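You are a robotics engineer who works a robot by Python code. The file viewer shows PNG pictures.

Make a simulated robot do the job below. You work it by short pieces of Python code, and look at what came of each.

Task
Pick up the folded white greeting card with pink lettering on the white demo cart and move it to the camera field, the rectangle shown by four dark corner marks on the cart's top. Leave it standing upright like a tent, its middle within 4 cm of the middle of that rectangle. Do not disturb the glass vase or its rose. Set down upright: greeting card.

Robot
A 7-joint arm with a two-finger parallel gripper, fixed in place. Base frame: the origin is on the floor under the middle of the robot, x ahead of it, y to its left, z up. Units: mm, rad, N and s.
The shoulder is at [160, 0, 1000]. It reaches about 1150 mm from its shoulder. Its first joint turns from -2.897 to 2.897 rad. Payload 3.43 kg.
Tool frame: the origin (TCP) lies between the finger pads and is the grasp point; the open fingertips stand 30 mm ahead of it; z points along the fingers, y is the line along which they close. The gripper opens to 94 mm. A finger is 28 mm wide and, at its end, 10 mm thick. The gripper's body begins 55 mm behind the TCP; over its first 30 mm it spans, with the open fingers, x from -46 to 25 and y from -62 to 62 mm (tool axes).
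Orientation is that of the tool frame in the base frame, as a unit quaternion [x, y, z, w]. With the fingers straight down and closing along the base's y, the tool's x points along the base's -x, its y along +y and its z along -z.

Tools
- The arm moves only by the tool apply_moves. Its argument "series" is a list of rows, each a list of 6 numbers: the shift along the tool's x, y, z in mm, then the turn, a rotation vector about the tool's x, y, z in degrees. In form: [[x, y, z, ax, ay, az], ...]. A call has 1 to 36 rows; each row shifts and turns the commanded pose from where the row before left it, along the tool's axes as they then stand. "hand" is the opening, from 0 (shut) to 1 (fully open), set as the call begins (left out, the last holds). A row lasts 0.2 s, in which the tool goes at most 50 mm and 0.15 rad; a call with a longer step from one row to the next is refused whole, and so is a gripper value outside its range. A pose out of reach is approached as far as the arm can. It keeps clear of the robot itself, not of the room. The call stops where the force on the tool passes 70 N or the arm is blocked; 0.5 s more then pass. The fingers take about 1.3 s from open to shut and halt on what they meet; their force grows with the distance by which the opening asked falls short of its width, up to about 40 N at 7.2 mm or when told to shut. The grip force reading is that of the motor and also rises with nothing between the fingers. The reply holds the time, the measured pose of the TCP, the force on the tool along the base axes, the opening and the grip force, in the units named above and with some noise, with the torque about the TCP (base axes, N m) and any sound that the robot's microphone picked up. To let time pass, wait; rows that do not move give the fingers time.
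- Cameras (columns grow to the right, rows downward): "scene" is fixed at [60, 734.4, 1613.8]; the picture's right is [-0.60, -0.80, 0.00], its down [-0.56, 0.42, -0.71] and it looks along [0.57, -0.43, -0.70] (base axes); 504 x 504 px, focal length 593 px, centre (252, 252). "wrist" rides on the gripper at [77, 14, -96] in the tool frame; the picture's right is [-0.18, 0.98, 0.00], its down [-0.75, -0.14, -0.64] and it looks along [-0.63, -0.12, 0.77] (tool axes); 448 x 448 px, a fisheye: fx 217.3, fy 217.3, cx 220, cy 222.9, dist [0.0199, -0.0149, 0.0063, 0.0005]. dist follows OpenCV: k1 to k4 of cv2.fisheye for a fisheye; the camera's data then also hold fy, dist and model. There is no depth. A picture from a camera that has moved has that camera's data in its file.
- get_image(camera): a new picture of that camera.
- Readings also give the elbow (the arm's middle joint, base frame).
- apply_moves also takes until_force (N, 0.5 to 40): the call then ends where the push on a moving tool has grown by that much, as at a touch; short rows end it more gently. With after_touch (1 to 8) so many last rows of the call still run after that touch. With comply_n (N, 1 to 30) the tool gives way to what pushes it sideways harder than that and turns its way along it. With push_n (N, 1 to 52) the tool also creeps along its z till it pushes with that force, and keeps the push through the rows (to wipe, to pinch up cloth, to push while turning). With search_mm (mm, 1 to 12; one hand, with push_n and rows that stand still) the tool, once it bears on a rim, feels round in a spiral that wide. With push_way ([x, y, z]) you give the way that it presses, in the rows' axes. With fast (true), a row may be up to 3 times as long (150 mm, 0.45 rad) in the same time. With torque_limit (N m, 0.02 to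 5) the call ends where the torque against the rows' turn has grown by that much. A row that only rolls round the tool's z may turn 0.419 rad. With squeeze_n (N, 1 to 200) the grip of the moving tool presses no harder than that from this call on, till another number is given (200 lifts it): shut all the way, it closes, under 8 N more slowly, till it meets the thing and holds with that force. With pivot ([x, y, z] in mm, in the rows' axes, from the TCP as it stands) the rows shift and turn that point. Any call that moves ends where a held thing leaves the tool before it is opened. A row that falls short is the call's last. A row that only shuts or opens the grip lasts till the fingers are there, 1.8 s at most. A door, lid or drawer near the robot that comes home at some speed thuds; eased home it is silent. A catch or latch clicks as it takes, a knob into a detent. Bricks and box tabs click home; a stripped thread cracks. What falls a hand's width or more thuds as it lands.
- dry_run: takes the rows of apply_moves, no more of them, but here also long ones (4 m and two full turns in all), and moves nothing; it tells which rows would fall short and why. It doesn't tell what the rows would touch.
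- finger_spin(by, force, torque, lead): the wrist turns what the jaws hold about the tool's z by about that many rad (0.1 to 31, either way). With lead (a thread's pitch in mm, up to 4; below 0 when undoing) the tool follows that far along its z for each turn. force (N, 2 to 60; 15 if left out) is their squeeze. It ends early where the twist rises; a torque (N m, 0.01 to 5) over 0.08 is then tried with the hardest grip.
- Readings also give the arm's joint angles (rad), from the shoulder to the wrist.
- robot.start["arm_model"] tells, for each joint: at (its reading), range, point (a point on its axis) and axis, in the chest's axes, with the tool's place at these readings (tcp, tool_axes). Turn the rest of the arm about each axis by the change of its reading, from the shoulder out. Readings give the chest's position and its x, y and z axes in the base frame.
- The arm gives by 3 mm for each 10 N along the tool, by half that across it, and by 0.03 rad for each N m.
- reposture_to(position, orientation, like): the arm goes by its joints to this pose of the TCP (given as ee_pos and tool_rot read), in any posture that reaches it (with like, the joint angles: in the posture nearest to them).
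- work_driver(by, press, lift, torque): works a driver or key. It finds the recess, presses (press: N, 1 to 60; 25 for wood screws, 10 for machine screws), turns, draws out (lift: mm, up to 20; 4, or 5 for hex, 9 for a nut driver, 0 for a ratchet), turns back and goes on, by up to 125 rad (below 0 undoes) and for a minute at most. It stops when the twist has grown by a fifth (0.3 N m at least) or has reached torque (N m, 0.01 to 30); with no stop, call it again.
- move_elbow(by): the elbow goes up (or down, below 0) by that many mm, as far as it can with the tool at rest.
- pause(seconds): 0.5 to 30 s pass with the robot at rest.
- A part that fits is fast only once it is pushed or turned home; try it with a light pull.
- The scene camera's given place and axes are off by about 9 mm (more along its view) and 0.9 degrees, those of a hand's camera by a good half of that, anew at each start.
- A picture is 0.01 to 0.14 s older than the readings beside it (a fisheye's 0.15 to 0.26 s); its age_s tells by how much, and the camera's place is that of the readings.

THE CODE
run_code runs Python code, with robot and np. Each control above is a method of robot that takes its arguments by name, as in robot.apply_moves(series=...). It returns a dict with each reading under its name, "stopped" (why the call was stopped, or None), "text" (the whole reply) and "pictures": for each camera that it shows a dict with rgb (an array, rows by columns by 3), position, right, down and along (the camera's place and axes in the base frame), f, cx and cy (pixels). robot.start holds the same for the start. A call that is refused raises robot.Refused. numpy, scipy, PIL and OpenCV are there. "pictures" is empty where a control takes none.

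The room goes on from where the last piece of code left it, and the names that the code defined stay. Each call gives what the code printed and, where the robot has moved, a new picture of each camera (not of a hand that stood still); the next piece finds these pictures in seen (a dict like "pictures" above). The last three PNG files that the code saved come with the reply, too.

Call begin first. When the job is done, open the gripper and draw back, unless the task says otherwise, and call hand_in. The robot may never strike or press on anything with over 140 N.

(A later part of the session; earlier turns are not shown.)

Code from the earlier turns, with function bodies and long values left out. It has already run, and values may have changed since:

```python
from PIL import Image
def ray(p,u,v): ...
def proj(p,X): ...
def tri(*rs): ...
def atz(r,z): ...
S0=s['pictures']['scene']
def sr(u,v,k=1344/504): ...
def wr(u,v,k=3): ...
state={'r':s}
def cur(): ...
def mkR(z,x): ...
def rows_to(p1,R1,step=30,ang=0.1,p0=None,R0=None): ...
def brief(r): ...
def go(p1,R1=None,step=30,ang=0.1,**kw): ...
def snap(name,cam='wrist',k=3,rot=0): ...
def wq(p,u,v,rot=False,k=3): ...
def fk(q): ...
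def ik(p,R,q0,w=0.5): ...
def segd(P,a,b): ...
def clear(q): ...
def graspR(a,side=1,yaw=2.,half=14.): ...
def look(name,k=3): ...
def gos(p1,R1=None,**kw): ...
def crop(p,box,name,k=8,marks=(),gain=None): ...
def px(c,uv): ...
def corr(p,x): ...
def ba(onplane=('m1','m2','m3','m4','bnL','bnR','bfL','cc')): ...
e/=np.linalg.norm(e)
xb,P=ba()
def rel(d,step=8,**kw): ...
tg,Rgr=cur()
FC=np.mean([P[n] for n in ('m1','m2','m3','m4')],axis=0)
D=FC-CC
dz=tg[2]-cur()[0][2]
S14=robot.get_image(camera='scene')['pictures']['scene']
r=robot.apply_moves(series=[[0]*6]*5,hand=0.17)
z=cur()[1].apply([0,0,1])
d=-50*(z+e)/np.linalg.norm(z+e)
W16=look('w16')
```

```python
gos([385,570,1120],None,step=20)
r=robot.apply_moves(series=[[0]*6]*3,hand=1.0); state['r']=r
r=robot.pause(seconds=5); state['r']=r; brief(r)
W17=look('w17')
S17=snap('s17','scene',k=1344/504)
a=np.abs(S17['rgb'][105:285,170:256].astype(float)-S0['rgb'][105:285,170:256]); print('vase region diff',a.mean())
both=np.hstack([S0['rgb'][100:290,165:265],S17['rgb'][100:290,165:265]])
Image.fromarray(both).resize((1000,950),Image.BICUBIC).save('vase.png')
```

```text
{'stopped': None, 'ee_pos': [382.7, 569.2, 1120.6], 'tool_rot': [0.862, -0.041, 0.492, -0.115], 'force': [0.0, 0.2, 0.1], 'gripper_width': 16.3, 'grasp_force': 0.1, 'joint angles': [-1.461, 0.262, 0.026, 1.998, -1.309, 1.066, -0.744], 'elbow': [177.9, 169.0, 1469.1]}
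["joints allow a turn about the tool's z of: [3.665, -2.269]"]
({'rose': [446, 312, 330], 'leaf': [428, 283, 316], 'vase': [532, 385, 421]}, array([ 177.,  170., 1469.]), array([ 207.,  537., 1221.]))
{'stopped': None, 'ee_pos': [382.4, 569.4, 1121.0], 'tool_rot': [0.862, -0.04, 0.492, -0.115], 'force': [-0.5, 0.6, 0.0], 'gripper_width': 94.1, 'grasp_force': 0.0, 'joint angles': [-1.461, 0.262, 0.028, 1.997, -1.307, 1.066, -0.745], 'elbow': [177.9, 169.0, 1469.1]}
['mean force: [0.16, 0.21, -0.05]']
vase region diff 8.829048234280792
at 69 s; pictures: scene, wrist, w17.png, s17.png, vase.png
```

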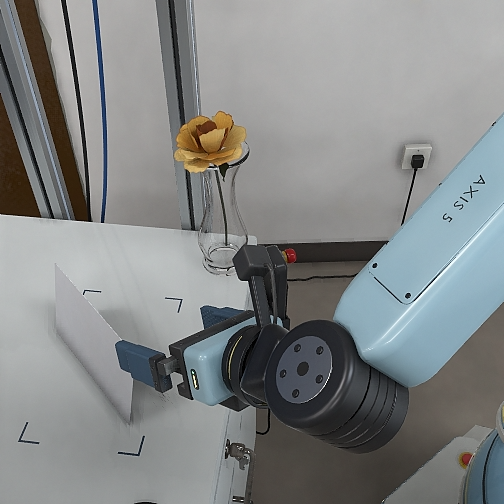

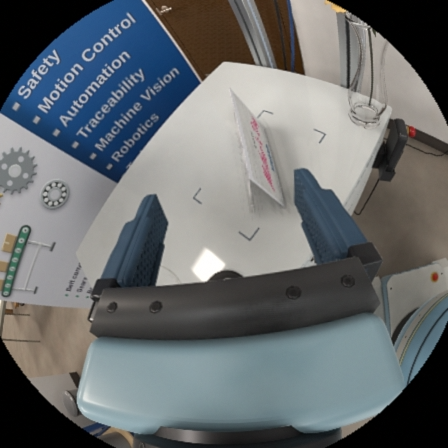

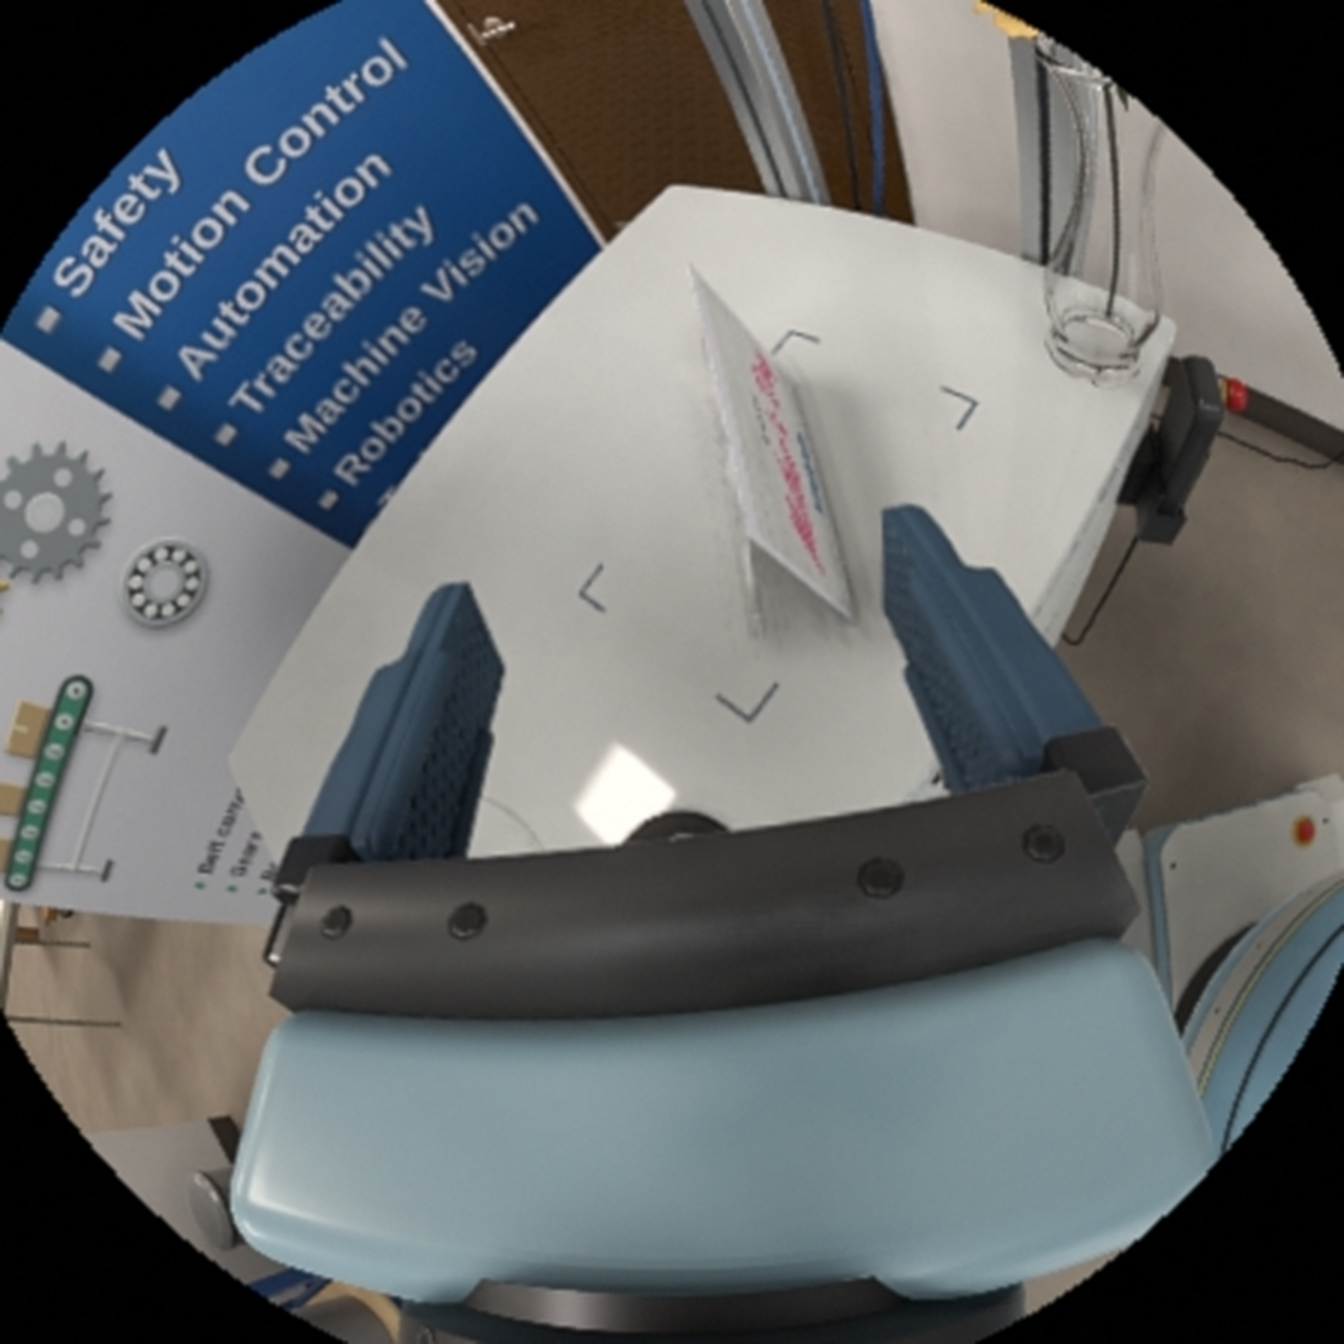

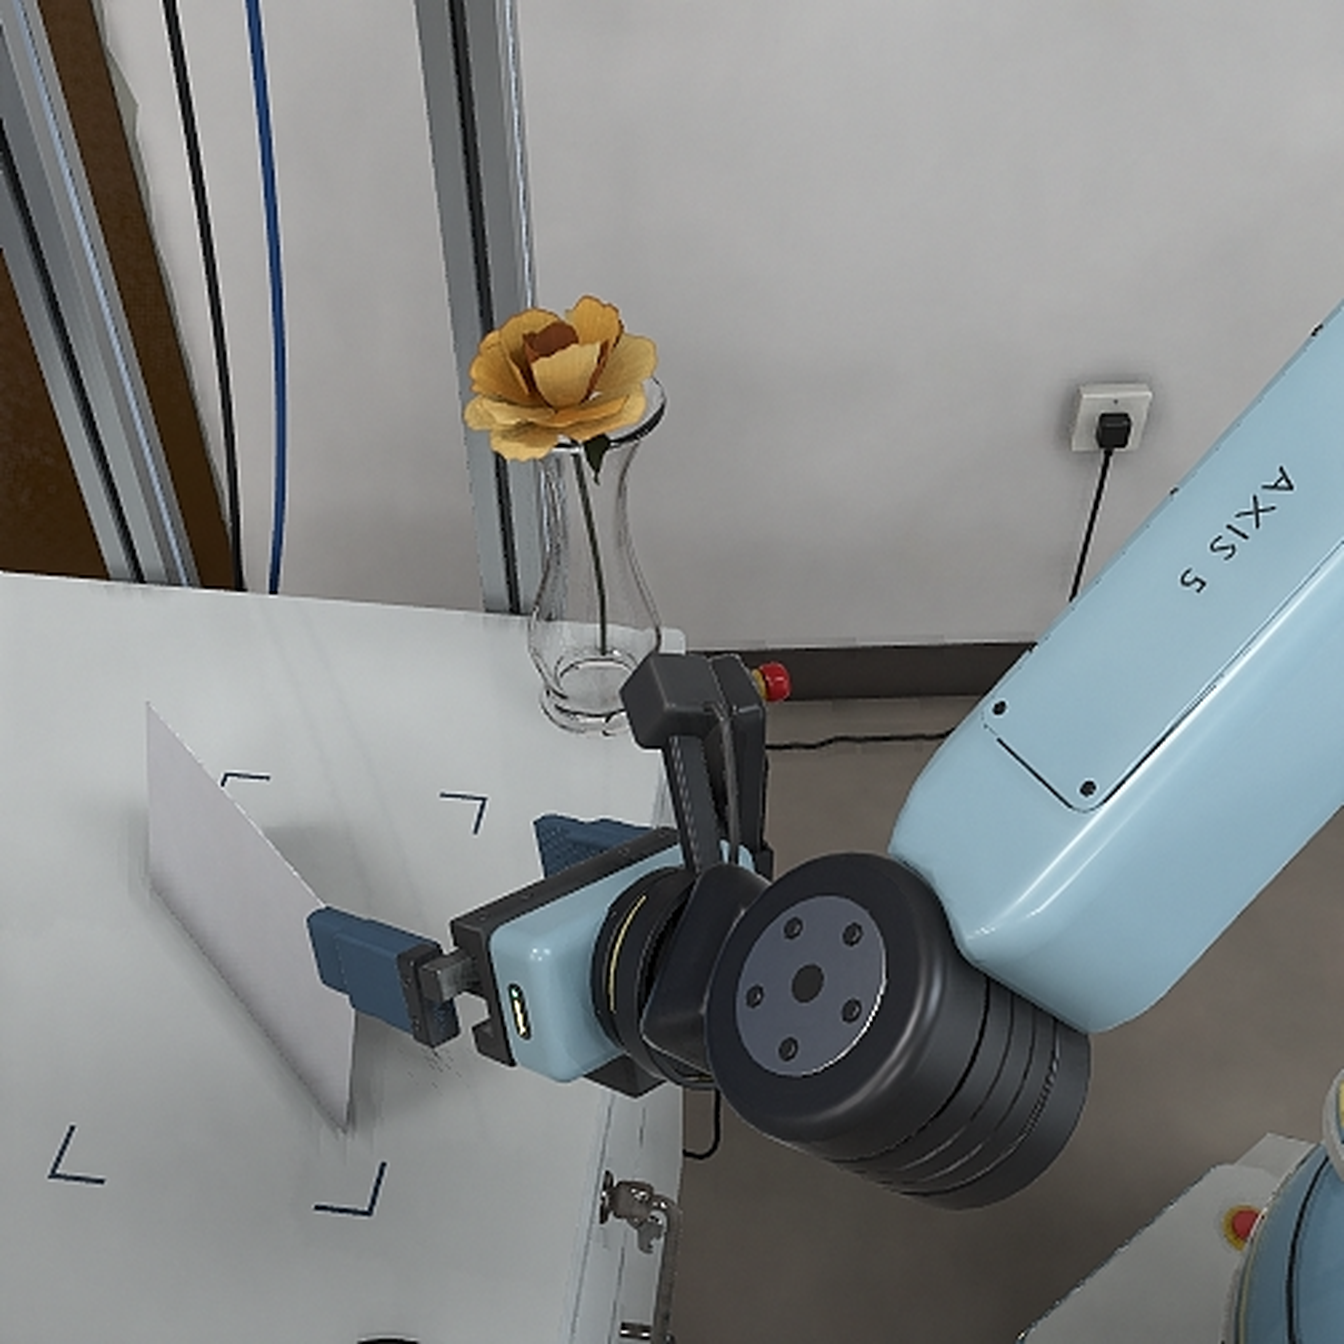

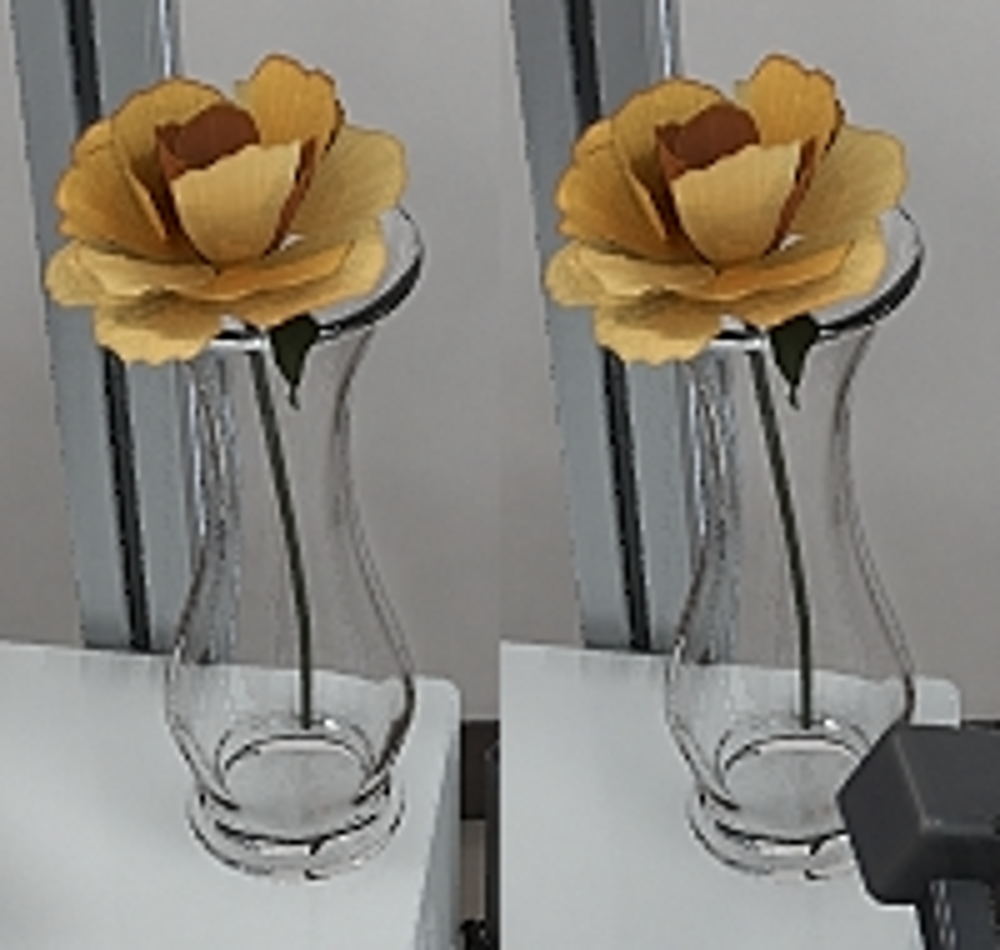

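```python
Wc=corr(W17,xb[:6]);Sc=corr(S0,xb[6:12]);W16c=corr(W16,xb[:6])
rf=tri(wq(Wc,692,265),ray(Sc,*px('S',(147,702)))); rn=tri(wq(Wc,749,535),wq(W16c,587,182))
print(rf,rn)
ms=np.array([atz(wq(Wc,*uv),849.9) for uv in [(977,403),(791,333),(580,595),(749,719)]]); print(ms.round(1),ms.mean(0))
mid=(rf[0]+rn[0])/2; print('card mid',mid,'offset',np.linalg.norm((mid-ms.mean(0))[:2]),np.linalg.norm((mid-FC)[:2]))
print('feet',atz(wq(Wc,853,619),849.9),atz(ray(Sc,*px('S',(346,1133))),849.9))
```

```text
(array([712.12508574, 591.81503585, 977.11226862]), [1.6, 1.6]) (array([490.03079865, 582.74549112, 985.6778614 ]), [0.6, 0.6])
[[637.2 431.  849.9]
 [753.3 550.3 849.9]
 [558.7 745.3 849.9]
 [443.2 626.7 849.9]] [598.12655531 588.31170634 849.9       ]
card mid [601.07794219 587.28026349 981.39506501] offset 3.1264290931353416 0.5304211499106328
feet [495.01816785 552.51638002 849.9       ] [490.83457407 613.38157505 849.9       ]
at 69 s; pictures: none, as the robot has not moved
```

Request:
hand_in()

```text
Handed in.
```

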